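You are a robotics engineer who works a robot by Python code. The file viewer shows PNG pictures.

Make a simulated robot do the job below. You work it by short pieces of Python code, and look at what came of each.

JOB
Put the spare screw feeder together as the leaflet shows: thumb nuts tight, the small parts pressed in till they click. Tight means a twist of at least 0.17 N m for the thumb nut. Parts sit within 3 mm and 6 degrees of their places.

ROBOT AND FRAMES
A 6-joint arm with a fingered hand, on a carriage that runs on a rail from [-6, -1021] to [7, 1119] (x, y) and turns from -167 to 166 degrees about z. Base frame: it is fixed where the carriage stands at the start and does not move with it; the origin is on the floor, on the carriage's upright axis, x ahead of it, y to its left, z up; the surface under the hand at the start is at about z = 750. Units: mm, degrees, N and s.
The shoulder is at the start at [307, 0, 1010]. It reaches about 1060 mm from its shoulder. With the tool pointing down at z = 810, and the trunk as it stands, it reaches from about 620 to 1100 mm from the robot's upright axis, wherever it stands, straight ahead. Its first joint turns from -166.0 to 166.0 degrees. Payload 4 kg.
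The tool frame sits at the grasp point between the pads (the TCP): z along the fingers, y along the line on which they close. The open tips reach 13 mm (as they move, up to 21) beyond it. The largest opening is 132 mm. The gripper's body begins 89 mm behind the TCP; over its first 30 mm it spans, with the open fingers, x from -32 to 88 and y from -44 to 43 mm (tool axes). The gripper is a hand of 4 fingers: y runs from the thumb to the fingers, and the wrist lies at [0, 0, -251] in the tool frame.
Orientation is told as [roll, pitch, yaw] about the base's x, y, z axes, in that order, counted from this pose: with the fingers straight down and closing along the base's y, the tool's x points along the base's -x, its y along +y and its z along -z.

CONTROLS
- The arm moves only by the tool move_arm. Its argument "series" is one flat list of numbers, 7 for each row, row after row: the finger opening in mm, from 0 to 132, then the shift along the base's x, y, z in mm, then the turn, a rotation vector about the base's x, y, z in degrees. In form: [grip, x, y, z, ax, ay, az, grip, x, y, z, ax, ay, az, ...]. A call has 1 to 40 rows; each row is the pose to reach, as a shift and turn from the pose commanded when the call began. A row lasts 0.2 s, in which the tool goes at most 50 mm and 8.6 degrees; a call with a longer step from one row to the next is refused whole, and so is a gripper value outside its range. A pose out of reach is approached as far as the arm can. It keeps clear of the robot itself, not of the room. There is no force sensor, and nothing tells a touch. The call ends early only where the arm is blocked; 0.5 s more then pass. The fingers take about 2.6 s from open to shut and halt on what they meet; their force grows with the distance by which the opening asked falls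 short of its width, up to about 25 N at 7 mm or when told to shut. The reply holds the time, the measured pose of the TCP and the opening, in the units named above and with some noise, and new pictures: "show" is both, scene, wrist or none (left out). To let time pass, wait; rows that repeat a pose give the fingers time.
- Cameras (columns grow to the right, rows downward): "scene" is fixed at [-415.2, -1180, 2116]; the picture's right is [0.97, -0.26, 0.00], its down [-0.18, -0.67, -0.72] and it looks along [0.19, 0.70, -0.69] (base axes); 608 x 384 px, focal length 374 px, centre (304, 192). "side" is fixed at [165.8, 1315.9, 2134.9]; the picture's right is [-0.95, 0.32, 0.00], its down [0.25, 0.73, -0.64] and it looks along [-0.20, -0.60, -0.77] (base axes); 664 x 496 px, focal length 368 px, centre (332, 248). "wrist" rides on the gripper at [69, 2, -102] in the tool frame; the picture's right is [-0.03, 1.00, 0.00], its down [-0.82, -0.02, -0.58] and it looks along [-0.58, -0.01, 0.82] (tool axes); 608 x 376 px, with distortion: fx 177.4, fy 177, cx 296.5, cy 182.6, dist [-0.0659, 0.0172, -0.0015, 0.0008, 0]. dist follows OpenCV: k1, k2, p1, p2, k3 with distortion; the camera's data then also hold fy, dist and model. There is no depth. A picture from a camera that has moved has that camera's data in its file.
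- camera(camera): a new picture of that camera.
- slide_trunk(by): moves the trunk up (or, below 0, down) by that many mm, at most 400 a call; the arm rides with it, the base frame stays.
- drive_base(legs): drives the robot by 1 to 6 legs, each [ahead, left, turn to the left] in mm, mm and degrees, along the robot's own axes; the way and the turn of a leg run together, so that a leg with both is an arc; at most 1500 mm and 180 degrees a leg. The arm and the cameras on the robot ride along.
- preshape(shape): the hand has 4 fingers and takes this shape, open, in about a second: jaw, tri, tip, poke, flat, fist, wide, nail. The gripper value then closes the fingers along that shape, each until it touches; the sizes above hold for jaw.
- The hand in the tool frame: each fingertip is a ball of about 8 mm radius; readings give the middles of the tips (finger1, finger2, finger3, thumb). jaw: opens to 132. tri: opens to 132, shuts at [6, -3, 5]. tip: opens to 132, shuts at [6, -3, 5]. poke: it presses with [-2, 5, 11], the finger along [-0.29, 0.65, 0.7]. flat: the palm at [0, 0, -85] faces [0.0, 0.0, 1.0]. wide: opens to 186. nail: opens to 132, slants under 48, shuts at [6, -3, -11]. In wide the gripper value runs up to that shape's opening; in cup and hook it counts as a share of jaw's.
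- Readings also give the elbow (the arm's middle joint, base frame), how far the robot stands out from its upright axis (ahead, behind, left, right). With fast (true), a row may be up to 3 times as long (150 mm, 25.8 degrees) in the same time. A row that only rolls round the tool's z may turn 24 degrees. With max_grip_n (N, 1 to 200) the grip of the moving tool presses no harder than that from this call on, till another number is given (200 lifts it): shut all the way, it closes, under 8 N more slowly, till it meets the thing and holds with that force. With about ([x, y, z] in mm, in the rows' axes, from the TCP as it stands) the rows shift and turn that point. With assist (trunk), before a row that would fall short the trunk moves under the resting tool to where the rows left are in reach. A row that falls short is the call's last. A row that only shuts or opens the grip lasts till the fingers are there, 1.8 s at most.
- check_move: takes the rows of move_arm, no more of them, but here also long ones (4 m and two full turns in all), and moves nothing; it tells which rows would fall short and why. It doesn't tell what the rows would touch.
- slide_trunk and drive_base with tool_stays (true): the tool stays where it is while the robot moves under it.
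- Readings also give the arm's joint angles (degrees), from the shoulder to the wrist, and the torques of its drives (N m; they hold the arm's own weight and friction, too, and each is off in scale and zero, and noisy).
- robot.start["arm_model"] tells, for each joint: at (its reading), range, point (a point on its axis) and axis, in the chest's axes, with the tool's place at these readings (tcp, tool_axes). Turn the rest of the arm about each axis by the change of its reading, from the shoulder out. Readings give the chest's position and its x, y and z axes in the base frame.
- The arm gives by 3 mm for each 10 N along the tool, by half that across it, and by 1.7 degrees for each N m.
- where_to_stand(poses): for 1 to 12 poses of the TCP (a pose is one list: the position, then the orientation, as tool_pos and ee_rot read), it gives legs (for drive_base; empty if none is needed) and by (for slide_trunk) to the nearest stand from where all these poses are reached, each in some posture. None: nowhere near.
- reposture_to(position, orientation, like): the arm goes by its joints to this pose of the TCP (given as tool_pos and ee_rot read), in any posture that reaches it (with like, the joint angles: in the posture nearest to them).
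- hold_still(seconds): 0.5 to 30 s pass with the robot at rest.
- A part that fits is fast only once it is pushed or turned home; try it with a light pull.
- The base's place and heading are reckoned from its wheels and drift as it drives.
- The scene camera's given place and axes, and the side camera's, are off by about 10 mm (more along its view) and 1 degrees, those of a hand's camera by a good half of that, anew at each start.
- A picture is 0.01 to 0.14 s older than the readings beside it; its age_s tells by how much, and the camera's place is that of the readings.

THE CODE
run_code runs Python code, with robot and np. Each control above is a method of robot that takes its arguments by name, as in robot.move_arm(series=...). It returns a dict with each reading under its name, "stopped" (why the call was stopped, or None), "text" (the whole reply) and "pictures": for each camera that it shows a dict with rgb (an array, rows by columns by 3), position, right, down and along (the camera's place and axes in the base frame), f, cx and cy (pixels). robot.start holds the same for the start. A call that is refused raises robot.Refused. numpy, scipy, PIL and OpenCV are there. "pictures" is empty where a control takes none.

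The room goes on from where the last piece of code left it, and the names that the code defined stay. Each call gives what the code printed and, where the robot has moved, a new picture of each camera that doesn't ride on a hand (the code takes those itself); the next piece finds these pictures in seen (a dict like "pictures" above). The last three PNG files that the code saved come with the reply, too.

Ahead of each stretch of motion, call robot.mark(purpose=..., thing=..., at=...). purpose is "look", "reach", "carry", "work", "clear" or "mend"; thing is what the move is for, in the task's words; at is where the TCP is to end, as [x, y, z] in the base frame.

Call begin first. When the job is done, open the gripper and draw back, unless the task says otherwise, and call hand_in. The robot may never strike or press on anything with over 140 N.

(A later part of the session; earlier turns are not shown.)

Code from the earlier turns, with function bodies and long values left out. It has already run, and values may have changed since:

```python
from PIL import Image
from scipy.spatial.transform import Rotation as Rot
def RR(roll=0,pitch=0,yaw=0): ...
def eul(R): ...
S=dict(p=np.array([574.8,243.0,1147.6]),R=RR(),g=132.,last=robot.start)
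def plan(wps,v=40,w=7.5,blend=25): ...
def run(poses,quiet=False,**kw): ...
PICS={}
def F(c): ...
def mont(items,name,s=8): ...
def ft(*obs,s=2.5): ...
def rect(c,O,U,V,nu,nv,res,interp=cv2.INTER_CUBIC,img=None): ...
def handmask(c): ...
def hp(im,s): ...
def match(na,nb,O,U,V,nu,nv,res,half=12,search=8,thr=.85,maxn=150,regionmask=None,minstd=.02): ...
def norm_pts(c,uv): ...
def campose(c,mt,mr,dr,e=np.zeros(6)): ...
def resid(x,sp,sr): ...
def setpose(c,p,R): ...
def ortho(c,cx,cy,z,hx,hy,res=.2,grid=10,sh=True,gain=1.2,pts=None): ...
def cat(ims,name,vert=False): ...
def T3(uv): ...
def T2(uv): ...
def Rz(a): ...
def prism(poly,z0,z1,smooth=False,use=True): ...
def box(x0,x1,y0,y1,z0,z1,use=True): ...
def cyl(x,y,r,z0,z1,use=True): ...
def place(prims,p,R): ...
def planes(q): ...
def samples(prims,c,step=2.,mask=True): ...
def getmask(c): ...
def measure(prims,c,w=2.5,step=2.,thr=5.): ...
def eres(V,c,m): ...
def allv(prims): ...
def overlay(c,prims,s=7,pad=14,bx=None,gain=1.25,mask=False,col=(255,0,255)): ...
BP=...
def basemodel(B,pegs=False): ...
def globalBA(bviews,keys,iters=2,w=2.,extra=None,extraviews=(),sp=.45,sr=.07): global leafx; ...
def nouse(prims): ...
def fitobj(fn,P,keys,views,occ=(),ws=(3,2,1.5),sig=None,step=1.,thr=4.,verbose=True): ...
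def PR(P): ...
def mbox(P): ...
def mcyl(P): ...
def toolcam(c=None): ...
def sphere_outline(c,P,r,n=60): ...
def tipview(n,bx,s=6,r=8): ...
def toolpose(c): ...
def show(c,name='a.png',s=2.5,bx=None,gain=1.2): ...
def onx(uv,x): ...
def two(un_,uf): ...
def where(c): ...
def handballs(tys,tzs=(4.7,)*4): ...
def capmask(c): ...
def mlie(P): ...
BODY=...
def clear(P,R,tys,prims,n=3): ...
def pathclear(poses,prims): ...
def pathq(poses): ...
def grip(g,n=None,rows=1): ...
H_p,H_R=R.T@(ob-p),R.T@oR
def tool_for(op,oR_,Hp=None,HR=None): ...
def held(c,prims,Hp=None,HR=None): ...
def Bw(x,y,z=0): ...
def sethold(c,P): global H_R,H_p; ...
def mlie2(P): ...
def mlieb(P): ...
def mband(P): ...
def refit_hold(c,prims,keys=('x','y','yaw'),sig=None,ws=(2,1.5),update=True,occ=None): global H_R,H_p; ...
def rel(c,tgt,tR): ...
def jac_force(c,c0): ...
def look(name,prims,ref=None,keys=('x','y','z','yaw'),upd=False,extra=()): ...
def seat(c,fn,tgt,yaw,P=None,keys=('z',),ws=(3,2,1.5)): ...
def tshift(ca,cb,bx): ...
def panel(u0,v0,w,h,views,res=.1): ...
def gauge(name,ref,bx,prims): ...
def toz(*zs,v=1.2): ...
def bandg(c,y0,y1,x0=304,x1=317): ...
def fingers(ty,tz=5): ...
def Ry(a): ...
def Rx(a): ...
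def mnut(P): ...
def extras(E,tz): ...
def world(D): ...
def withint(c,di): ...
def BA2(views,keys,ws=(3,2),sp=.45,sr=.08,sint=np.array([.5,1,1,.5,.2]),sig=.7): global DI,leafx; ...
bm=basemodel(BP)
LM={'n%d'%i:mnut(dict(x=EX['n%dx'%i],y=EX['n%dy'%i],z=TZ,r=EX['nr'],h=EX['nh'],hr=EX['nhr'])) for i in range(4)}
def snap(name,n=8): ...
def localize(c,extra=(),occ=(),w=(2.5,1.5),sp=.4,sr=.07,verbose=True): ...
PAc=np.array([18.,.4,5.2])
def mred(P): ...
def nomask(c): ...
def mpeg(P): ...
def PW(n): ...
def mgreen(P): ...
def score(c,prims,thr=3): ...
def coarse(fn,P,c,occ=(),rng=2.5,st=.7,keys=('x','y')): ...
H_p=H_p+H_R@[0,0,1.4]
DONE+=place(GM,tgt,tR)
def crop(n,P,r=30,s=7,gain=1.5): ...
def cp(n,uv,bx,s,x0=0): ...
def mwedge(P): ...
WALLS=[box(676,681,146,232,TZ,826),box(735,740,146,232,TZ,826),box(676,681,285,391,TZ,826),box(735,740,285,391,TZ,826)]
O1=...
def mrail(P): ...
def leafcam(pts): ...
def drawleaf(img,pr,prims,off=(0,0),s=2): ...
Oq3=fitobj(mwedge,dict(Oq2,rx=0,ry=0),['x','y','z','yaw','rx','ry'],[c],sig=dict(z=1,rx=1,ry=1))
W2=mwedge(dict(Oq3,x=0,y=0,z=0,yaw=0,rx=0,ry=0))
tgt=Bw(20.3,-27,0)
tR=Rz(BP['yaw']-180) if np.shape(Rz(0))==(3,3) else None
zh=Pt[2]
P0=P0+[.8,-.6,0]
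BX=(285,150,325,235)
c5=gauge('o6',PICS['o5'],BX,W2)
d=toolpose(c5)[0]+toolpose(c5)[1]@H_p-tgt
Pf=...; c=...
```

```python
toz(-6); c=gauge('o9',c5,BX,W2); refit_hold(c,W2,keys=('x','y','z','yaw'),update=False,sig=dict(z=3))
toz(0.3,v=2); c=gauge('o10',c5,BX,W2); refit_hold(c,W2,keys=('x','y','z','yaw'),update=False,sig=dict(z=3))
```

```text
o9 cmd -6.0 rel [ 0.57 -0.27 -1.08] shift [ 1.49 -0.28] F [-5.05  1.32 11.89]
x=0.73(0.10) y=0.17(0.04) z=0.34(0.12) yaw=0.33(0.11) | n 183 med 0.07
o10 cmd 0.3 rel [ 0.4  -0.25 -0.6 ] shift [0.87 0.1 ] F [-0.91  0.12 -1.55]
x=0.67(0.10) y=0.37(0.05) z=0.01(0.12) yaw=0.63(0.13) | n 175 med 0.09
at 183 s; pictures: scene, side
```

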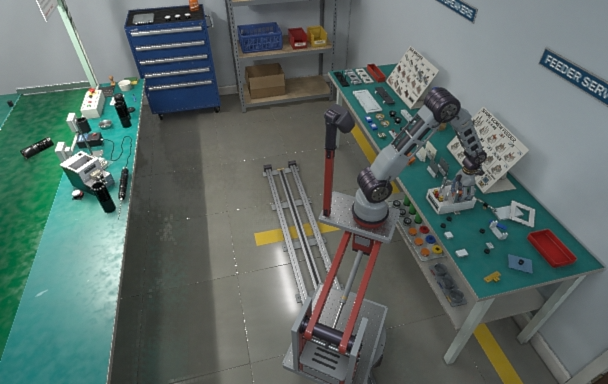

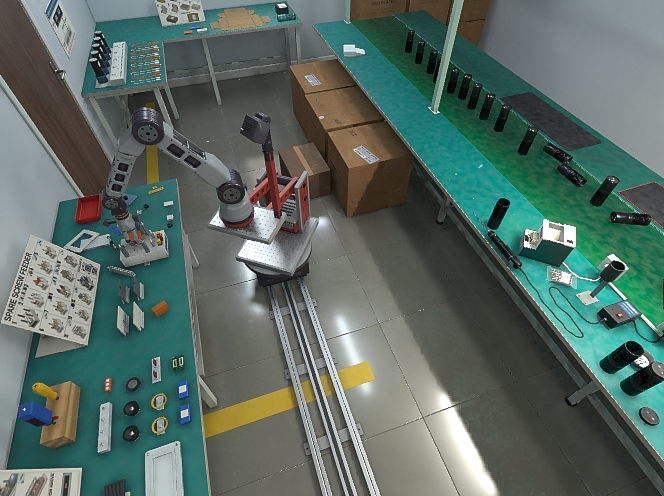

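```python
toz(1.6,v=1.3); c=gauge('o11',c5,BX,W2); refit_hold(c,W2,keys=('x','y','z','yaw'),update=False,sig=dict(z=3))
```

```text
o11 cmd 1.6 rel [ 0.24 -0.12  1.59] shift [1.99 0.27] F [-0.31  0.03 -1.88]
x=0.75(0.11) y=0.50(0.06) z=-0.16(0.13) yaw=1.04(0.15) | n 202 med 0.12
at 183 s; pictures: scene, side
```

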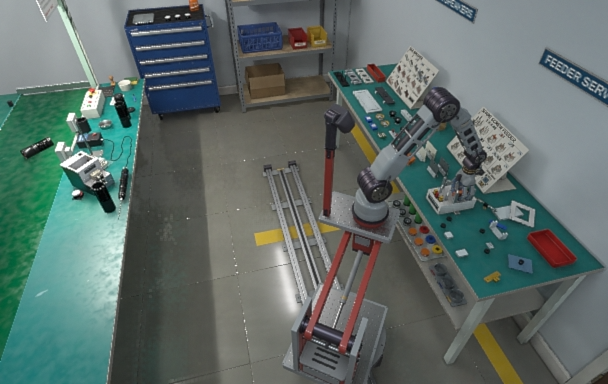

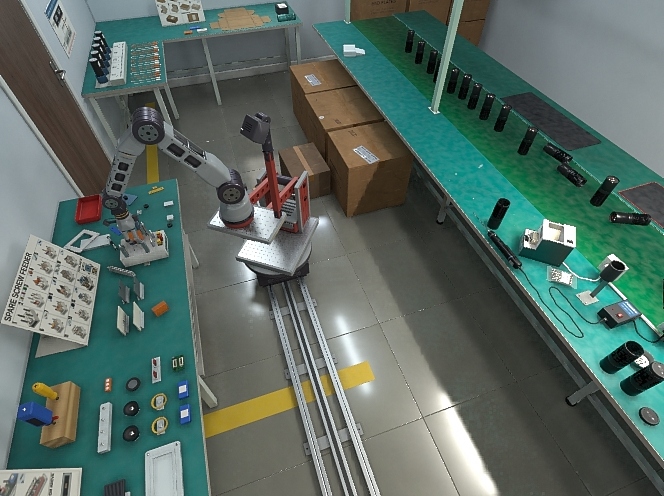

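```python
toz(-11,v=2); c=gauge('o12',c5,BX,W2); refit_hold(c,W2,keys=('x','y','z','yaw'),update=True,sig=dict(z=3)); print(c['tips'])
toz(-1,v=3); c=gauge('o13',c5,BX,W2); refit_hold(c,W2,keys=('x','y','z','yaw'),update=True,sig=dict(z=3)); rel(c,tgt,tR)
```

```text
o12 cmd -11.0 rel [ 0.56 -0.12 -2.03] shift [ 1.78 -1.01] F [-4.33  0.47 23.31]
x=0.57(0.10) y=0.35(0.04) z=1.48(0.12) yaw=0.53(0.12) | n 176 med 0.07
[[18.1, 24.2, 3.7], [-18.1, 24.3, 4.4], [-18.3, -23.0, 3.6], [17.9, -22.9, 3.6]]
o13 cmd -1.0 rel [-0.14 -0.68  0.25] shift [ 1.53 -0.33] F [ 0.   -0.06 -0.02]
x=0.07(0.10) y=-0.27(0.04) z=-0.98(0.11) yaw=-0.03(0.11) | n 179 med 0.07
part rel target [-0.21 -0.41 -0.73] rot [0.15 0.04 0.39]
at 186 s; pictures: scene, side
```

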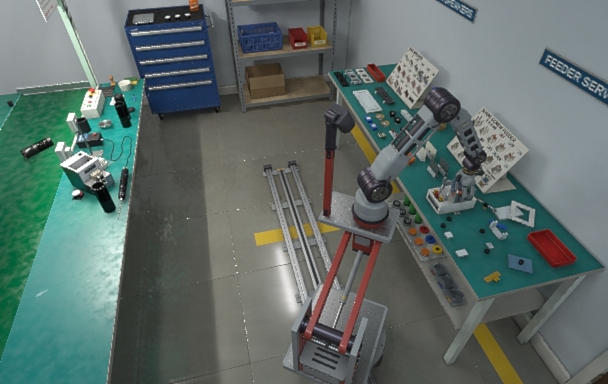

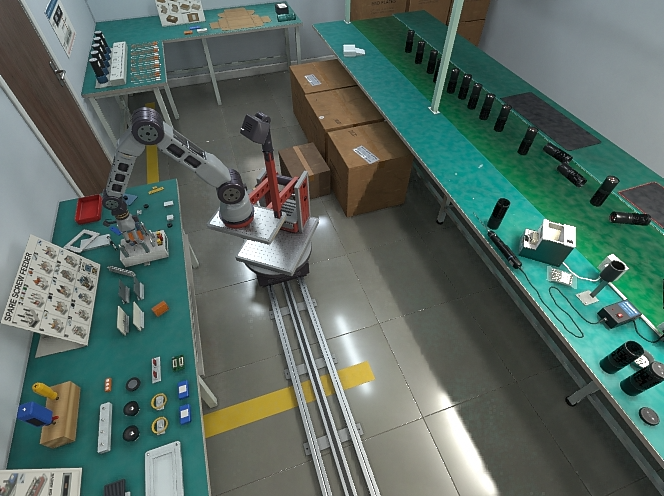

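```python
toz(0.8,v=1.8); c=gauge('o14',c5,BX,W2); refit_hold(c,W2,keys=('x','y','z','yaw'),update=True,sig=dict(z=3)); rel(c,tgt,tR)
```

```text
o14 cmd 0.8 rel [-0.29 -0.4   0.17] shift [ 1.58 -0.21] F [ 0.12  0.16 -2.17]
x=-0.03(0.10) y=0.06(0.05) z=-0.15(0.12) yaw=0.23(0.12) | n 210 med 0.09
part rel target [-0.26 -0.45  0.02] rot [0.18 0.02 0.65]
at 186 s; pictures: scene, side
```

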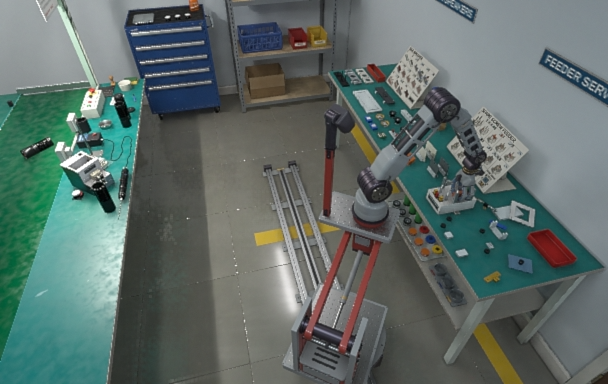

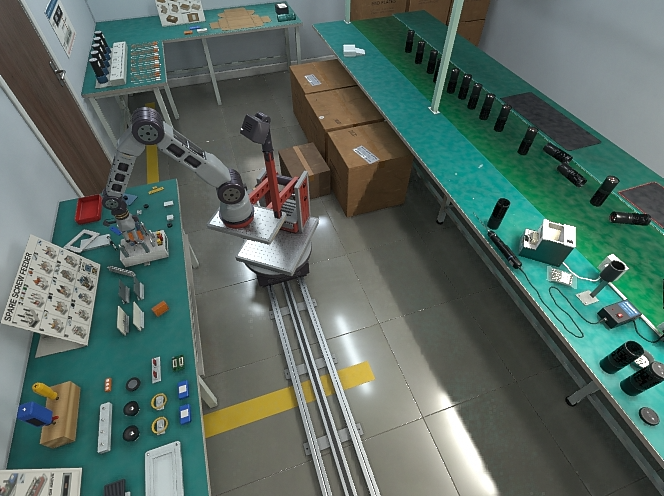

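```python
WR=dict(Oq3,x=tgt[0]-.2,y=tgt[1]-.3,z=tgt[2],yaw=BP['yaw']-180,rx=0,ry=0); WRp=mwedge(WR)
tL=Bw(20.3,27,0)
def hb(P,R,tyA,tyB,prims,n=3): return clear(P,R,[tyA,tyB,tyB,tyA],prims,n)
for pitch in(-5,-10,-15,-20):
  for dy,h in((2,27),(3,28),(4,29)):
    R=RR(0,pitch,-90.3); P=tL+[0,dy,h]-R@PAc
    print(pitch,dy,h,'closed',hb(P,R,35,29,WRp,1),hb(P,R,35,29,bm,1),'open',hb(P,R,41,41,WRp,1),hb(P,R,41,41,bm,2), 'self',clear(P,R,[60,29,29,60],mwedge(dict(O1,x=tL[0],y=tL[1],z=tL[2],yaw=0)),1))
```

```text
-5 2 27 closed [(-0.9, 0, [-18.0, 29.0, 5.0])] [(4.7, 3, [18.0, -50.0, -40.0])] open [(6.6, 0, [-18.0, 41.0, 5.0])] [(4.8, 3, [18.0, -52.0, -41.0]), (4.8, 12, [18.0, 52.0, -41.0])] self [(12.1, 0, [-18.0, -29.0, 5.0])]
-5 3 28 closed [(0.7, 0, [-18.0, 29.0, 5.0])] [(3.9, 3, [18.0, -50.0, -40.0])] open [(7.5, 0, [-18.0, 41.0, 5.0])] [(4.1, 3, [18.0, -52.0, -41.0]), (4.1, 12, [18.0, 52.0, -41.0])] self [(11.7, 0, [-18.0, -29.0, 5.0])]
-5 4 29 closed [(2.3, 0, [-18.0, 29.0, 5.0])] [(3.2, 3, [18.0, -50.0, -40.0])] open [(8.4, 0, [-18.0, 41.0, 5.0])] [(3.3, 3, [18.0, -52.0, -35.0]), (3.3, 12, [18.0, 52.0, -35.0])] self [(11.2, 0, [-18.0, -29.0, 5.0])]
-10 2 27 closed [(2.0, 0, [-18.0, 29.0, 5.0])] [(0.7, 3, [18.0, -50.0, -40.0])] open [(8.2, 0, [-18.0, 41.0, 5.0])] [(0.7, 3, [18.0, -52.0, -41.0]), (0.7, 12, [18.0, 52.0, -41.0])] self [(13.5, 0, [-18.0, -29.0, 5.0])]
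-10 3 28 closed [(3.6, 0, [-18.0, 29.0, 5.0])] [(-0.1, 3, [18.0, -50.0, -40.0])] open [(9.2, 0, [-18.0, 41.0, 5.0])] [(0.1, 3, [18.0, -52.0, -41.0]), (0.1, 12, [18.0, 52.0, -41.0])] self [(13.1, 0, [-18.0, -29.0, 5.0])]
-10 4 29 closed [(5.2, 0, [-18.0, 29.0, 5.0])] [(-0.7, 3, [18.0, -50.0, -40.0])] open [(10.4, 0, [-18.0, 41.0, 5.0])] [(-0.4, 3, [18.0, -52.0, -41.0]), (-0.4, 12, [18.0, 52.0, -41.0])] self [(12.8, 0, [-18.0, -29.0, 5.0])]
-15 2 27 closed [(5.1, 0, [-18.0, 29.0, 5.0])] [(-3.3, 3, [18.0, -50.0, -40.0])] open [(10.3, 0, [-18.0, 41.0, 5.0])] [(-3.3, 3, [18.0, -52.0, -41.0]), (-3.3, 12, [18.0, 52.0, -41.0])] self [(14.8, 0, [-18.0, -29.0, 5.0])]
-15 3 28 closed [(6.6, 0, [-18.0, 29.0, 5.0])] [(-4.0, 3, [18.0, -50.0, -40.0])] open [(11.4, 0, [-18.0, 41.0, 5.0])] [(-3.9, 3, [18.0, -52.0, -41.0]), (-3.9, 12, [18.0, 52.0, -41.0])] self [(14.5, 0, [-18.0, -29.0, 5.0])]
-15 4 29 closed [(8.2, 0, [-18.0, 29.0, 5.0])] [(-4.5, 3, [18.0, -50.0, -40.0])] open [(12.7, 0, [-18.0, 41.0, 5.0])] [(-4.2, 3, [18.0, -52.0, -41.0]), (-4.2, 12, [18.0, 52.0, -41.0])] self [(14.2, 0, [-18.0, -29.0, 5.0])]
-20 2 27 closed [(8.3, 0, [-18.0, 29.0, 5.0])] [(-7.1, 3, [18.0, -50.0, -40.0])] open [(12.7, 0, [-18.0, 41.0, 5.0])] [(-7.4, 3, [18.0, -52.0, -41.0]), (-7.4, 12, [18.0, 52.0, -41.0])] self [(15.9, 0, [-18.0, -29.0, 5.0])]
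-20 3 28 closed [(9.8, 0, [-18.0, 29.0, 5.0])] [(-8.0, 3, [18.0, -50.0, -40.0])] open [(14.0, 0, [-18.0, 41.0, 5.0])] [(-7.9, 14, [18.0, 49.0, -60.0]), (-7.8, 3, [18.0, -52.0, -41.0])] self [(15.7, 0, [-18.0, -29.0, 5.0])]
-20 4 29 closed [(11.5, 0, [-18.0, 29.0, 5.0])] [(-8.2, 3, [18.0, -50.0, -40.0])] open [(15.3, 0, [-18.0, 41.0, 5.0])] [(-7.5, 3, [18.0, -52.0, -41.0]), (-7.5, 12, [18.0, 52.0, -41.0])] self [(15.5, 0, [-18.0, -29.0, 5.0])]
at 186 s; pictures: none, as the robot has not moved
```

```python
for pitch in(0,-3,-5,-7):
  for dy,h in((0,28),(1,29),(2,29),(3,30),(4,30)):
    R=RR(0,pitch,-90.3); P=tL+[0,dy,h]-R@PAc
    print(pitch,dy,h,'closed',hb(P,R,35,31,WRp,1)[0][0],hb(P,R,35,31,bm,1)[0][0],'open',hb(P,R,41,41,WRp,1)[0][0],hb(P,R,41,41,bm,1)[0][0])
```

```text
0 0 28 closed -3.3 9.8 open 5.4 7.6
0 1 29 closed -2.1 9.7 open 5.9 7.5
0 2 29 closed -1.4 8.8 open 6.1 7.5
0 3 30 closed 0.1 7.8 open 6.9 7.6
0 4 30 closed 0.9 6.8 open 7.4 6.8
-3 0 28 closed -1.9 8.4 open 5.9 7.5
-3 1 29 closed -0.6 7.6 open 6.6 7.6
-3 2 29 closed 0.1 6.7 open 6.9 6.7
-3 3 30 closed 1.6 5.7 open 7.8 5.7
-3 4 30 closed 2.4 4.7 open 8.3 4.7
-5 0 28 closed -0.8 6.8 open 6.4 6.9
-5 1 29 closed 0.5 6.1 open 7.1 6.3
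-5 2 29 closed 1.1 5.1 open 7.5 5.3
-5 3 30 closed 2.7 4.3 open 8.4 4.3
-5 4 30 closed 3.4 3.3 open 8.9 3.3
-7 0 28 closed 0.2 5.2 open 7.0 5.3
-7 1 29 closed 1.6 4.5 open 7.8 4.7
-7 2 29 closed 2.2 3.5 open 8.2 3.8
-7 3 30 closed 3.8 2.9 open 9.2 2.8
-7 4 30 closed 4.5 2.0 open 9.7 1.8
at 186 s; pictures: none, as the robot has not moved
```

```python
toz(-1,v=2)
robot.mark(purpose='clear',thing='orange wedge',at=(S['p']+[0,0,95]).tolist())
grip(48)
op,oR=PR(O1); Rg=RR(0,-5,O1['yaw']-90); Pg=op+oR@[0,3,30]-Rg@PAc; p0=S['p'].copy()
up=plan([(p0+[0,0,14],None,48,7),(p0+[0,0,50],None,48,12),(p0+[0,0,95],None,48,22)])
print(pathclear(up,bm),pathclear(up,WRp)); run(up,quiet=True)
c=snap('o15'); localize(c,occ=WRp); WR=fitobj(mwedge,WR,['x','y','z','yaw'],[c],occ=bm); print(Rz(-BP['yaw'])@(PR(WR)[0]-Bw(0,0,0)))
robot.mark(purpose='reach',thing='orange wedge',at=Pg.tolist())
path=plan([(p0+[-8,45,110],RR(0,0,-165),54,35),(Pg+[8,-40,105],RR(0,-5,-75),72,40),(Pg+[0,0,70],Rg,72,22),(Pg+[0,0,45],Rg,72,12)],w=8.3)
print(len(path),pathclear(path,bm),pathclear(path,WALLS)); run(path)
c=snap('w1'); localize(c,occ=WRp); where(c)
O1q=fitobj(mwedge,O1,['x','y','yaw'],[c]); cat([overlay(c,mwedge(O1q),s=5),show(c,None,1.8)],'a.png')
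```

```text
t 188.0 pos [666.3, -71.7, 829.4] rot [-0.3, 0.8, 180.0] grip 48.1 | cmd [666.39 -72.91 829.6 ] [  -0.24    0.78 -179.97] | q [52.1, 27.4, 0.0, 118.2, 0.8, 33.6, 89.7] stopped: None
tips [[18.2, 32.1, 5.8], [-18.7, 32.4, 5.3], [-18.4, -31.9, 4.7], [18.3, -31.7, 4.8]]
(11.1, 16, [18.0, 34.0, 1.0]) (4.9, 0, [-18.0, -32.0, 5.0])
loc e [-0.31  0.64  0.17 -0.    0.06  0.04] n 781 med 0.18
x=666.44(0.12) y=-72.00(0.06) z=809.15(0.35) yaw=-179.51(0.17) | n 177 med 0.1
[ 20.51 -27.46  -0.72]
18 (22.7, 14, [18.0, 37.0, 5.0]) (18.8, 2, [-18.0, 47.0, -3.0])
t 194.2 pos [599.9, 302.2, 830.9] rot [-0.1, -4.8, -64.1] grip 70.1 | cmd [600.42 301.17 831.62] [  0.    -5.   -63.95] | q [7.9, 36.1, 0.0, 100.9, -6.4, 44.8, 23.3] stopped: None
loc e [ 0.04  0.08 -0.01  0.01 -0.01 -0.  ] n 218 med 0.25
tool [599.67 302.55 830.39] [ -0.11  -4.74 -64.18] err [-0.74  1.38 -1.23] [ 0.19  0.21 -0.23]
x=594.24(0.04) y=313.91(0.04) yaw=26.28(0.14) | n 278 med 0.17
at 194 s; pictures: scene, side, a.png
```

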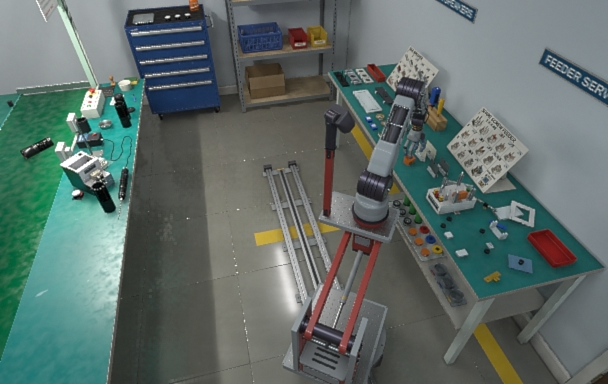

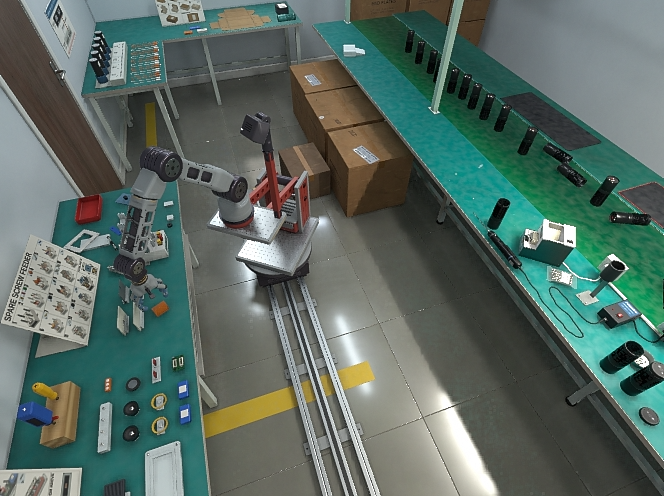

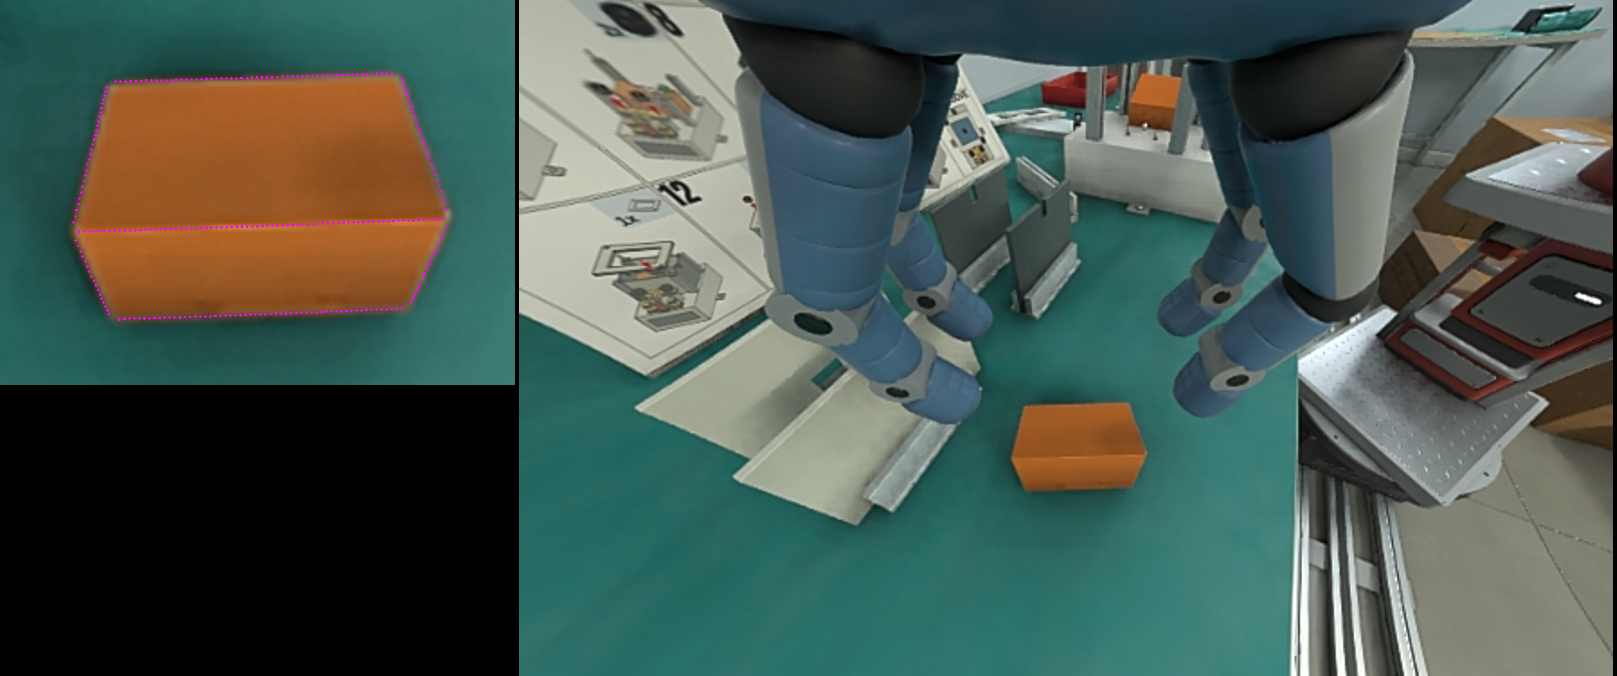

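```python
DONE=list(DONE)+mwedge(WR)
p,R=toolpose(c); err=p-S['p']; op,oR=PR(O1q); Rg=RR(0,-5.2,O1q['yaw']-90+.2); Pg=op+oR@[0,3,30]-Rg@PAc-err
run(plan([(Pg+[0,0,14],Rg,72,7),(Pg,Rg,72,4)]),quiet=True)
c=snap('w2'); p,R=toolpose(c); O1r=fitobj(mwedge,O1q,['x','y','yaw'],[c]); op,oR=PR(O1r); d=oR.T@(p+R@PAc-op); print('pinch in wedge',d,eul(R),c['tips'])
if abs(d[0])<1.5 and abs(d[1]-3)<1.2 and abs(d[2]-30)<1.2:
    grip(47,18); c=snap('w3'); O1s=fitobj(mwedge,dict(O1r,rx=0,ry=0),['x','y','z','yaw','rx','ry'],[c],sig=dict(z=1,rx=1.5,ry=1.5)); sethold(c,O1s)
    cat([overlay(c,mwedge(O1s),s=5),show(c,None,1.5)],'a.png')
```

```text
x=593.79(0.05) y=313.76(0.04) yaw=26.20(0.15) | n 361 med 0.32
pinch in wedge [-0.5   3.24 30.92] [ -0.08  -4.78 -63.69] [[18.6, 42.1, 5.7], [-18.4, 44.2, 5.3], [-17.6, -42.3, 5.1], [19.5, -43.5, 5.5]]
t 197.4 pos [599.1, 300.3, 787.5] rot [-0.1, -4.8, -63.6] grip 43.3 | cmd [601.07 299.42 787.91] [  0.    -5.2  -63.52] | q [8.1, 40.0, 0.0, 102.0, -7.0, 39.8, 23.5] stopped: None
tips [[17.3, 32.5, 4.8], [-18.0, 11.1, -0.3], [-17.9, -11.3, 0.2], [18.9, -32.5, 4.6]]
x=592.94(0.08) y=314.24(0.06) z=750.64(0.10) yaw=26.11(0.13) rx=0.93(0.05) ry=-0.51(0.21) | n 295 med 0.06
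hold [18.07  0.43 35.5 ] [ -5.71  -0.57 -89.76]
at 197 s; pictures: scene, side, a.png
```

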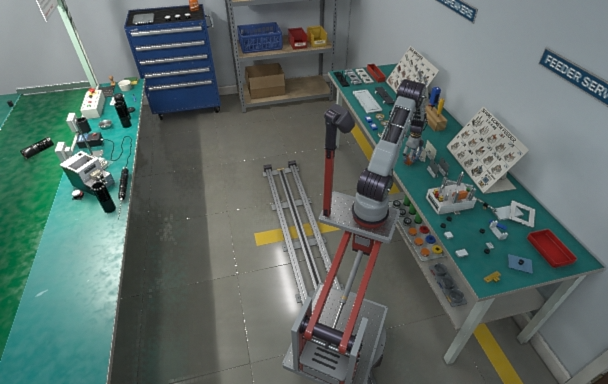

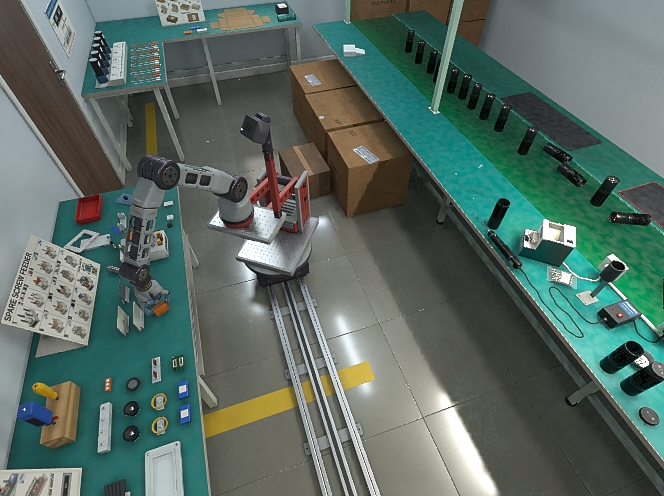

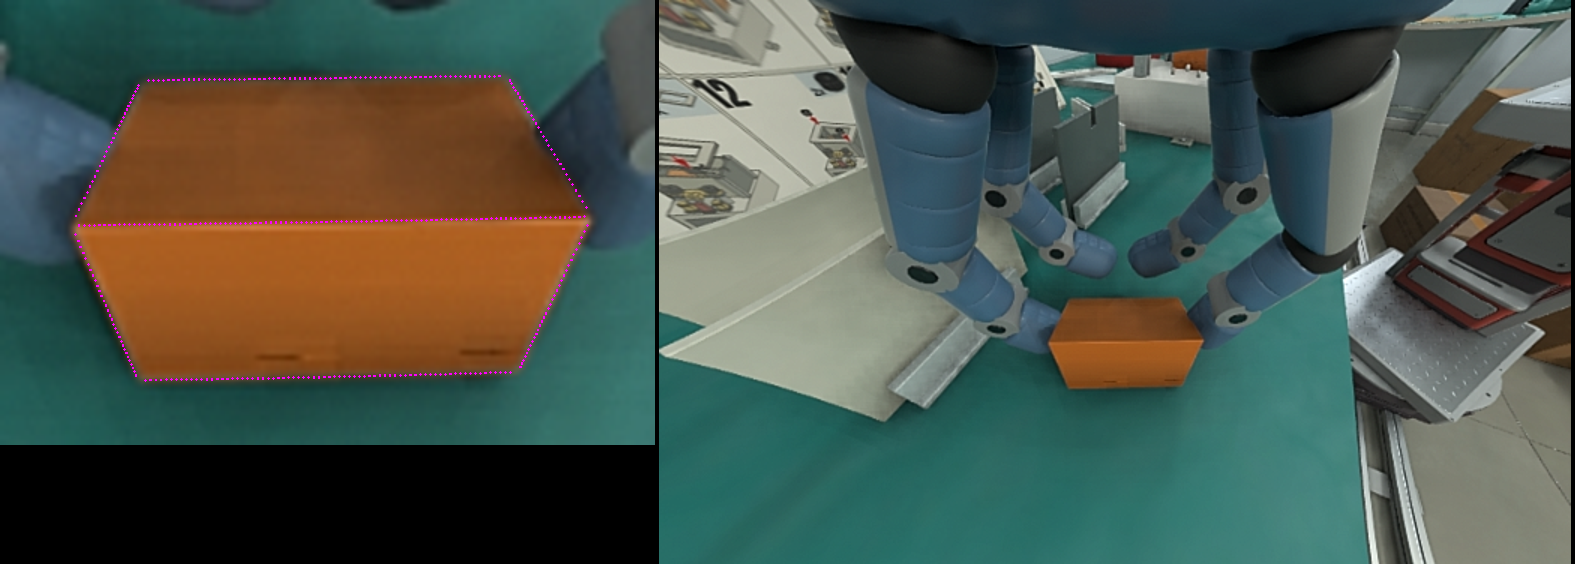

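```python
W1=mwedge(dict(O1s,x=0,y=0,z=0,yaw=0,rx=0,ry=0)); tgt=Bw(20.3,27,-.5); tR=Rz(BP['yaw'])
Pt,Rt=tool_for(tgt,tR); p0=S['p'].copy(); print(Pt,eul(Rt))
wps=[(p0+[0,0,12],None,None,5),(p0+[0,0,50],None,None,18),(p0+[5,-50,130],None,None,35),([Pt[0]-12,Pt[1]+70,Pt[2]+112],Rt,None,40),(Pt+[0,10,108],Rt,None,25),(Pt+[0,-2,92],Rt,None,12),(Pt+[0,-2,70],Rt,None,9)]
path=plan(wps); print(len(path),pathclear(path,WALLS),pathclear([(a_,b_,50) for a_,b_,_ in path],bm))
robot.mark(purpose='carry',thing='orange wedge',at=Pt.tolist())
run(path)
c,d,a=look('w4',W1,keys=('x','y','z','yaw','rx'),upd=True)
cat([overlay(c,held(c,W1)+bm+DONE+LM['pegs'],s=2.5,bx=(0,0,608,376))],'a.png')
```

```text
[666.43 -31.99 846.5 ] [ -0.59  -5.71 -90.06]
20 (15.6, 2, [-18.0, 48.0, -34.0]) (18.7, 14, [18.0, 40.0, -6.0])
t 202.0 pos [667.7, -31.8, 916.0] rot [-1.0, -5.9, -89.8] grip 47.4 | cmd [666.43 -33.99 916.5 ] [ -0.59  -5.71 -90.06] | q [44.2, 20.7, 0.0, 112.1, -7.4, 49.1, 12.9] stopped: None
loc e [ 0.49 -0.03  0.09 -0.   -0.02  0.04] n 815 med 0.2
tool [667.47 -31.58 916.03] [ -0.94  -5.8  -89.75] err [ 1.03  2.41 -0.47] [-0.09  0.35  0.27]
x=0.13(0.04) y=-0.47(0.06) z=-1.47(0.11) yaw=0.69(0.12) rx=-0.05(0.09) | n 288 med 0.07
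part rel target [ 0.85 -0.12 68.04] rot [-0.14  0.35  0.96]
tips [[18.8, 34.3, 4.6], [-18.4, 23.5, 2.9], [-17.7, -23.7, 3.8], [18.3, -33.4, 4.9]]
at 202 s; pictures: scene, side, a.png
```

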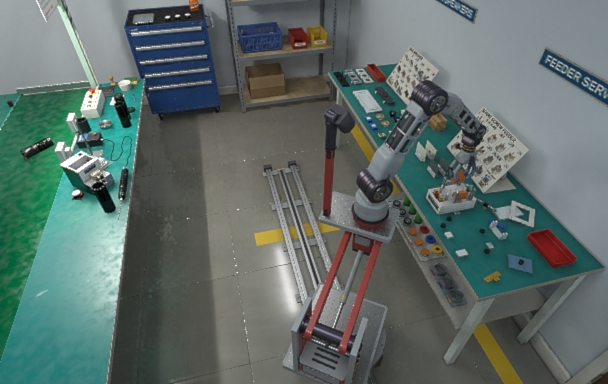

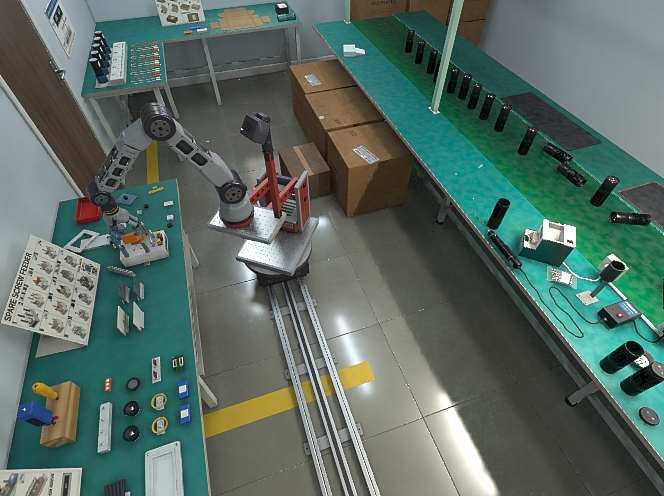

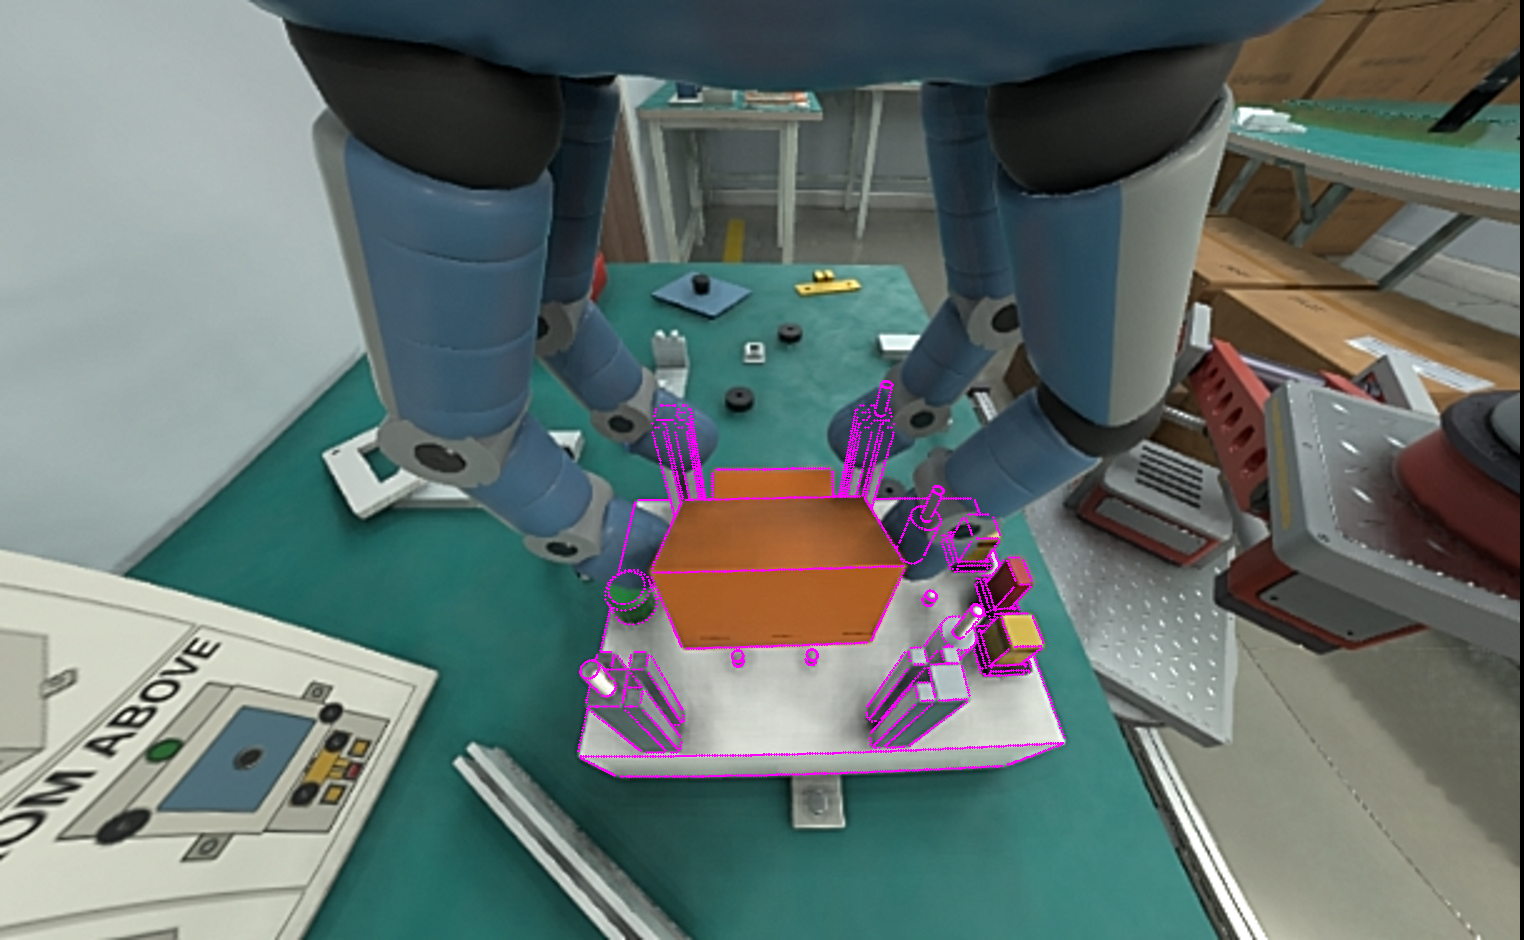

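```python
p,R=toolpose(c); err=p-S['p']; Rerr=R@S['R'].T
Pt,Rt=tool_for(tgt,tR); Rc_=Rerr.T@Rt; P0=Pt-err*[1,1,0]; zh=Pt[2]; print(eul(Rc_))
path=plan([(P0+[0,-1.5,26],Rc_,None,8),(P0+[0,0,11],Rc_,None,4)]); print(min(hb(a_+err,Rt,34,24,bm+DONE,1)[0] for a_,b_,_ in path))
run(path)
c,d,a=look('w5',W1,keys=('x','y','z','yaw','rx'),upd=True)
cat([overlay(c,held(c,W1)+bm+DONE+LM['pegs'],s=3,bx=(100,60,540,376))],'a.png')
```

```text
[ -0.24  -5.55 -91.05]
(4.9, 3, [18.0, -48.0, -22.0])
t 204.5 pos [664.6, -33.5, 858.8] rot [-0.5, -5.4, -90.7] grip 46.1 | cmd [665.11 -33.96 858.95] [ -0.24  -5.55 -91.05] | q [44.5, 25.4, 0.0, 115.6, -8.2, 40.6, 15.0] stopped: None
loc e [ 0.89 -0.1  -0.5  -0.01 -0.   -0.06] n 976 med 0.24
tool [665.39 -33.2  858.42] [ -0.43  -5.41 -90.78] err [ 0.28  0.76 -0.53] [0.15 0.19 0.25]
x=0.15(0.05) y=0.36(0.07) z=-0.30(0.13) yaw=-0.00(0.13) rx=0.60(0.09) | n 295 med 0.07
part rel target [-0.49 -1.13 10.23] rot [ 0.84 -0.17 -0.02]
tips [[18.8, 34.3, 4.6], [-17.3, 23.3, 3.9], [-17.4, -23.4, 3.9], [18.3, -33.4, 4.9]]
at 205 s; pictures: scene, side, a.png
```

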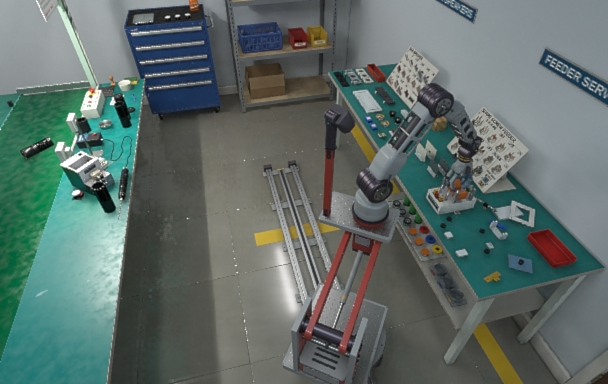

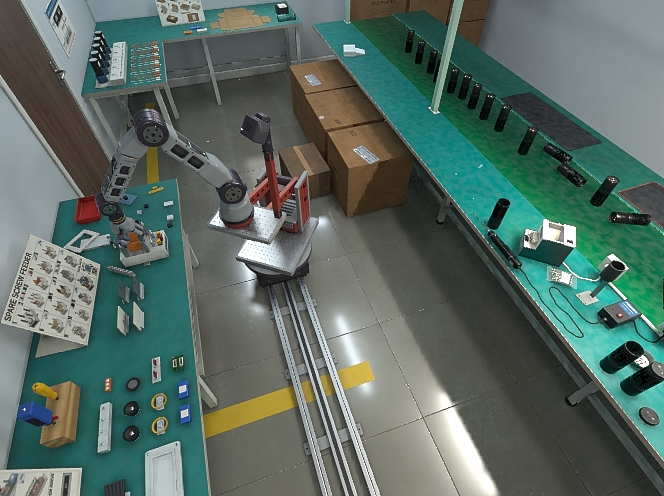

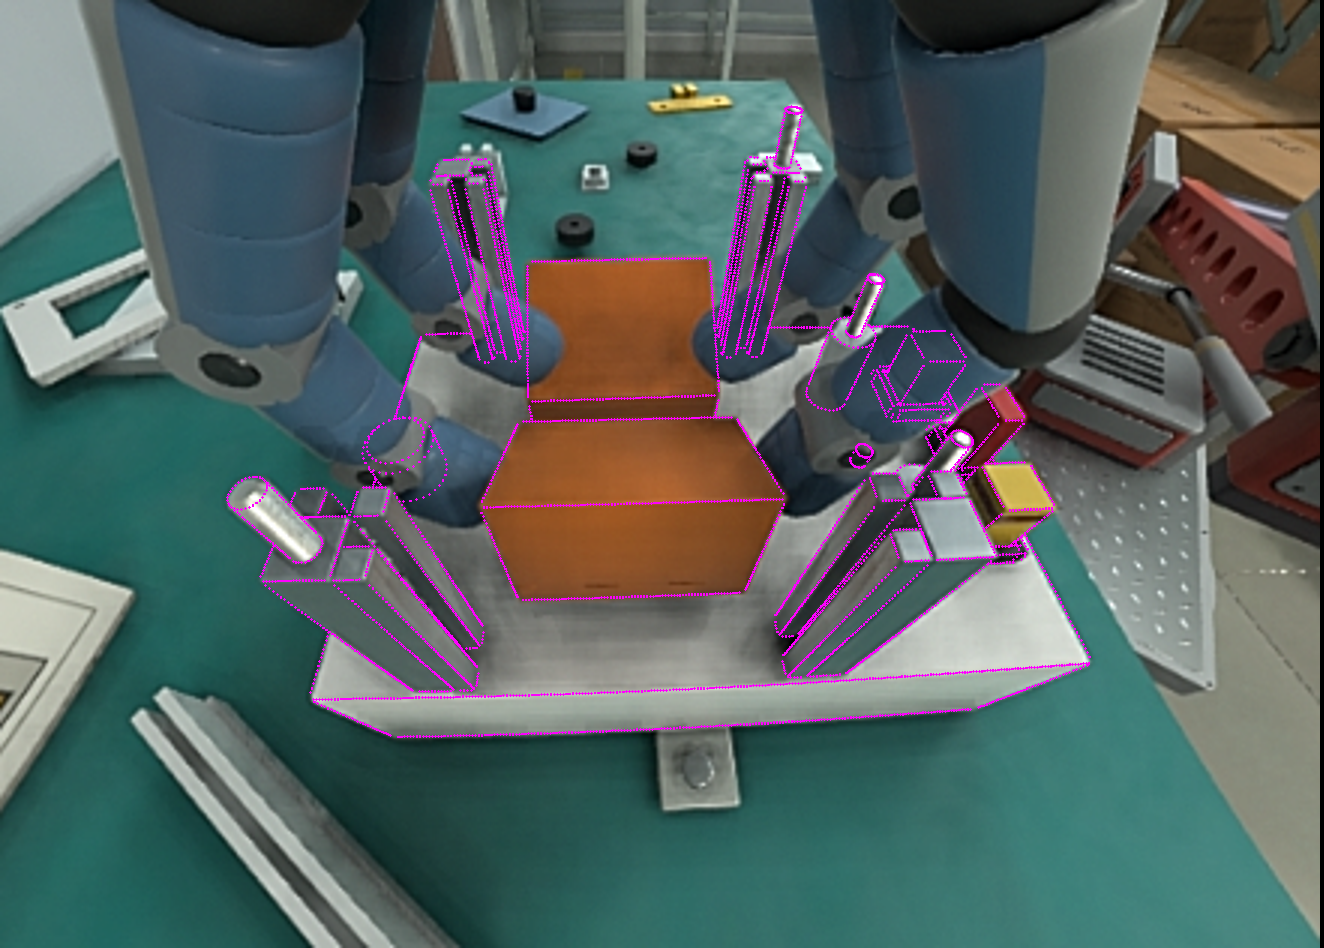

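```python
def gauge2(name,prims,ref=None,keys=('x','y','z','yaw','rx','ry'),sig=None,upd=True):
    c=snap(name); localize(c,occ=held(c,prims),verbose=False); refit_hold(c,prims,keys=keys,update=upd,sig=sig or dict(z=2,rx=2,ry=2))
    p,R=toolpose(c); d=p+R@H_p-tgt; a=np.degrees(Rot.from_matrix(R@H_R@tR.T).as_rotvec())
    print(name,'cmd',round(S['p'][2]-zh,2),'rel',d,'rot',a,'F',jac_force(c,ref) if ref is not None else ''); return c,d,a
P0=P0+[.5,1.3,0]; toz(8.3); c5,d,a=gauge2('w6',W1,PICS['w5'])
if np.hypot(d[0],d[1]-.25)<.6:
    robot.mark(purpose='work',thing='orange wedge',at=[P0[0],P0[1],zh])
    toz(3.5); c,d,a=gauge2('w7',W1,c5)
```

```text
x=0.26(0.09) y=0.08(0.08) z=-0.36(0.14) yaw=-0.12(0.17) rx=0.23(0.09) ry=0.25(0.21) | n 296 med 0.08
w6 cmd 8.3 rel [0.25 0.35 7.08] rot [ 1.08  0.08 -0.17] F [ 0.03  0.23 -0.52]
x=-0.22(0.09) y=-0.75(0.08) z=0.18(0.14) yaw=-0.09(0.19) rx=-1.13(0.09) ry=0.21(0.21) | n 289 med 0.07
w7 cmd 3.5 rel [ 0.23 -0.02  2.48] rot [-0.07  0.31 -0.25] F [-0.19  0.01  0.53]
at 207 s; pictures: scene, side
```

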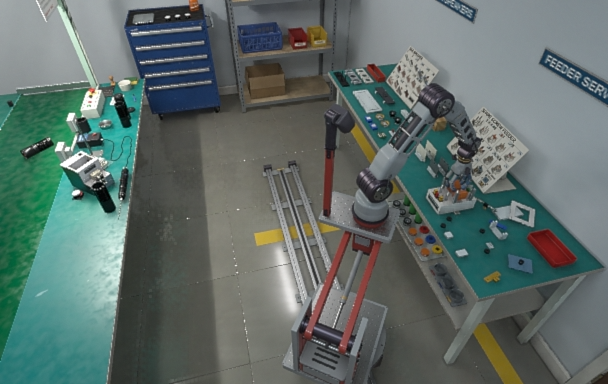

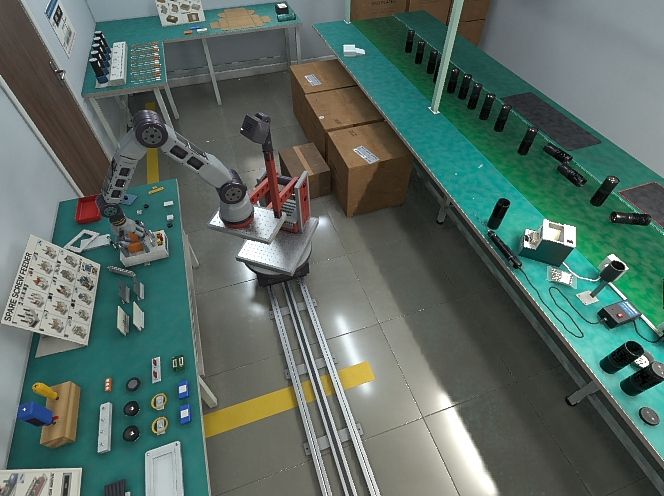

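```python
toz(-1.8); c,d,a=gauge2('w8',W1,c5)
WL=dict(O1s,x=tgt[0]+d[0],y=tgt[1]+d[1],z=tgt[2],yaw=BP['yaw'],rx=0,ry=0); OBS=bm+DONE+mwedge(WL)
print(len(bm),len(DONE))
R=RR(0,0,BP['yaw'])
for x0 in range(-58,-36,2):
    o=[]
    for h in(22,24):
        P=Bw(x0,0,h+5); o.append((clear(P,R,13,OBS,1)[0][:2],clear(P,R,17,OBS,1)[0][:2]))
    print(x0,o)
```

```text
x=-0.43(0.09) y=-0.21(0.10) z=1.05(0.13) yaw=-0.06(0.24) rx=-0.13(0.11) ry=-0.40(0.20) | n 216 med 0.06
w8 cmd -1.8 rel [ 0.27  0.   -0.47] rot [-0.07 -0.16 -0.23] F [-1.35  0.61  4.74]
35 6
-58 [((-6.7, 35), (-9.0, 35)), ((-4.9, 35), (-7.0, 35))]
-56 [((-6.7, 35), (-8.1, 35)), ((-4.9, 35), (-7.0, 35))]
-54 [((-5.7, 35), (-6.1, 35)), ((-4.3, 35), (-5.8, 35))]
-52 [((-4.1, 3), (-4.8, 3)), ((-2.9, 3), (-4.8, 3))]
-50 [((-4.3, 3), (-5.1, 3)), ((-3.1, 3), (-5.0, 3))]
-48 [((-4.3, 3), (-5.1, 3)), ((-3.1, 3), (-5.0, 3))]
-46 [((-4.3, 3), (-5.1, 3)), ((-3.1, 3), (-5.0, 3))]
-44 [((-5.0, 31), (-5.2, 31)), ((-4.0, 31), (-5.2, 31))]
-42 [((-6.0, 31), (-7.1, 31)), ((-5.2, 31), (-5.9, 31))]
-40 [((-6.7, 31), (-7.9, 31)), ((-6.5, 31), (-7.3, 31))]
-38 [((-7.9, 31), (-8.6, 31)), ((-7.1, 32), (-8.6, 31))]
at 209 s; pictures: scene, side
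```

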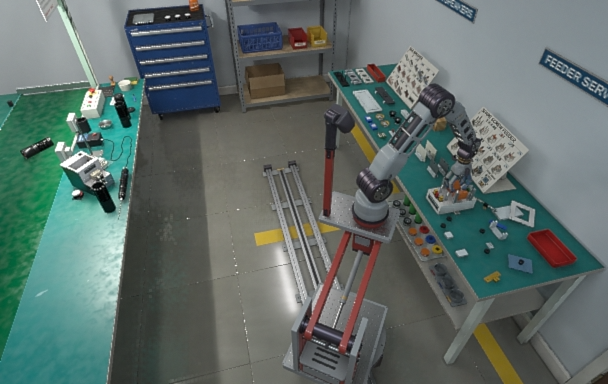

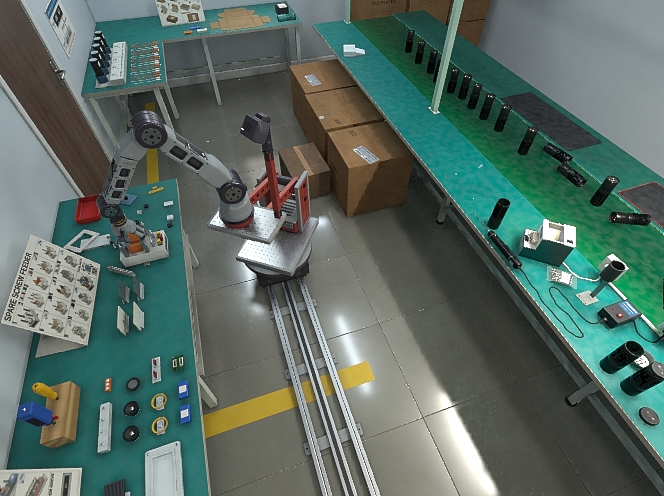

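```python
def pk(prims):
    return [(planes(q),q['n']) for q in prims]
def fastclear(X,r,PK):
    best=1e9;bi=None
    for k,((N,D),n) in enumerate(PK):
        dd=X@N.T-D; m=dd.max(1)
        if n==4: d=np.where(m>0,np.linalg.norm(np.maximum(dd,0),axis=1),m)
        else:
            isz=np.abs(N[:,2])>.9; a=dd[:,~isz].max(1); b=dd[:,isz].max(1); d=np.where(m>0,np.hypot(np.maximum(a,0),np.maximum(b,0)),m)
        d=d-r; i=d.argmin()
        if d[i]<best: best=d[i];bi=(k,i)
    return best,bi
PKo=pk(OBS)
def hc(P,R,tys,PK,tzs=(4.7,)*4):
    B=np.r_[handballs(np.broadcast_to(tys,4),tzs),BODY]; d,(k,i)=fastclear(B[:,:3]@R.T+P,B[:,3],PK); return round(float(d),1),k,B[i,:3].round().tolist()
# camera at the front (yaw 0), pair A pinches, hand leans to the front (negative pitch)
print('single pinch, pair A in front')
for th in(15,20,25,30,35,40,50):
    R=RR(0,-th,BP['yaw']); o=[]
    for x in range(-36,-12,3):
        P=Bw(x,0,23)-R@PAc; o.append('%5.1f/%2d'%hc(P,R,16.5,PKo)[:2])
    print(th,' '.join(o))
print('both pairs, centre x, lean')
for th in(-10,-5,0,5,10):
    R=RR(0,-th,BP['yaw']); o=[]
    for x in range(-58,-44,2):
        P=Bw(x,0,28-abs(18*np.sin(np.radians(th))))-R@[0,0,5]; o.append('%5.1f/%2d'%hc(P,R,15.5,PKo)[:2])
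    print(th,' '.join(o))
print([ (Rz(.29)@(q['v']-Bw(0,0,0)).T).T[[0,2+q['n']]].round(1).tolist() for q in DONE])
```

```text
single pinch, pair A in front
15  -3.9/41  -3.9/41  -3.9/41  -3.9/41  -4.0/ 7  -5.1/ 7  -5.5/ 7  -5.5/ 7
20  -2.4/33  -1.3/41  -1.3/41  -1.3/41  -1.3/41  -3.4/ 7  -5.0/ 7  -6.3/ 7
25  -3.4/33  -1.5/ 8  -1.1/ 8   0.2/ 8   0.9/ 7  -1.0/ 7  -2.9/ 7  -4.6/ 7
30  -4.4/33  -2.4/32  -1.1/ 8  -0.7/ 8   0.1/ 8   0.8/ 7  -0.9/ 7  -2.5/ 7
35  -5.4/33  -3.1/32  -2.0/32  -1.0/32  -0.6/ 8   0.1/ 8   0.5/ 7  -0.9/ 7
40  -6.4/33  -4.0/31  -2.9/32  -1.9/32  -0.8/ 8  -0.7/ 8   0.0/ 8  -0.3/40
50  -8.4/31  -6.4/31  -4.3/31  -3.0/32  -2.1/32  -1.4/32  -0.8/ 8  -0.8/ 8
both pairs, centre x, lean
-10  -5.4/ 3  -5.4/ 7  -5.4/ 3  -5.0/ 7  -5.3/ 4  -5.4/ 4  -5.4/ 4
-5  -3.8/35  -4.0/ 3  -4.2/ 7  -4.2/ 3  -4.2/ 7  -4.1/ 7  -4.0/ 4
0  -3.8/35  -3.8/35  -3.3/35  -2.8/ 7  -3.0/ 3  -3.0/ 7  -3.0/ 7
5  -6.1/35  -6.1/35  -5.4/36  -3.8/36  -2.1/ 7  -2.8/ 7  -3.1/ 7
10  -7.6/35  -7.6/35  -6.3/36  -4.6/35  -2.8/36  -1.1/ 7  -2.3/ 7
[[[-88.1, 19.0, 0.0], [-74.1, 33.0, 26.0]], [[-88.1, -33.0, 0.0], [-74.1, -19.0, 26.0]], [[-92.5, -6.7, 0.0], [-84.8, 6.8, 28.6]], [[96.5, -0.0, 0.0], [95.7, 3.9, 15.5]], [[96.5, -0.0, 15.5], [93.9, 3.1, 17.7]], [[48.2, -8.6, -0.7], [-7.2, -46.3, 45.5]]]
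at 209 s; pictures: none, as the robot has not moved
```

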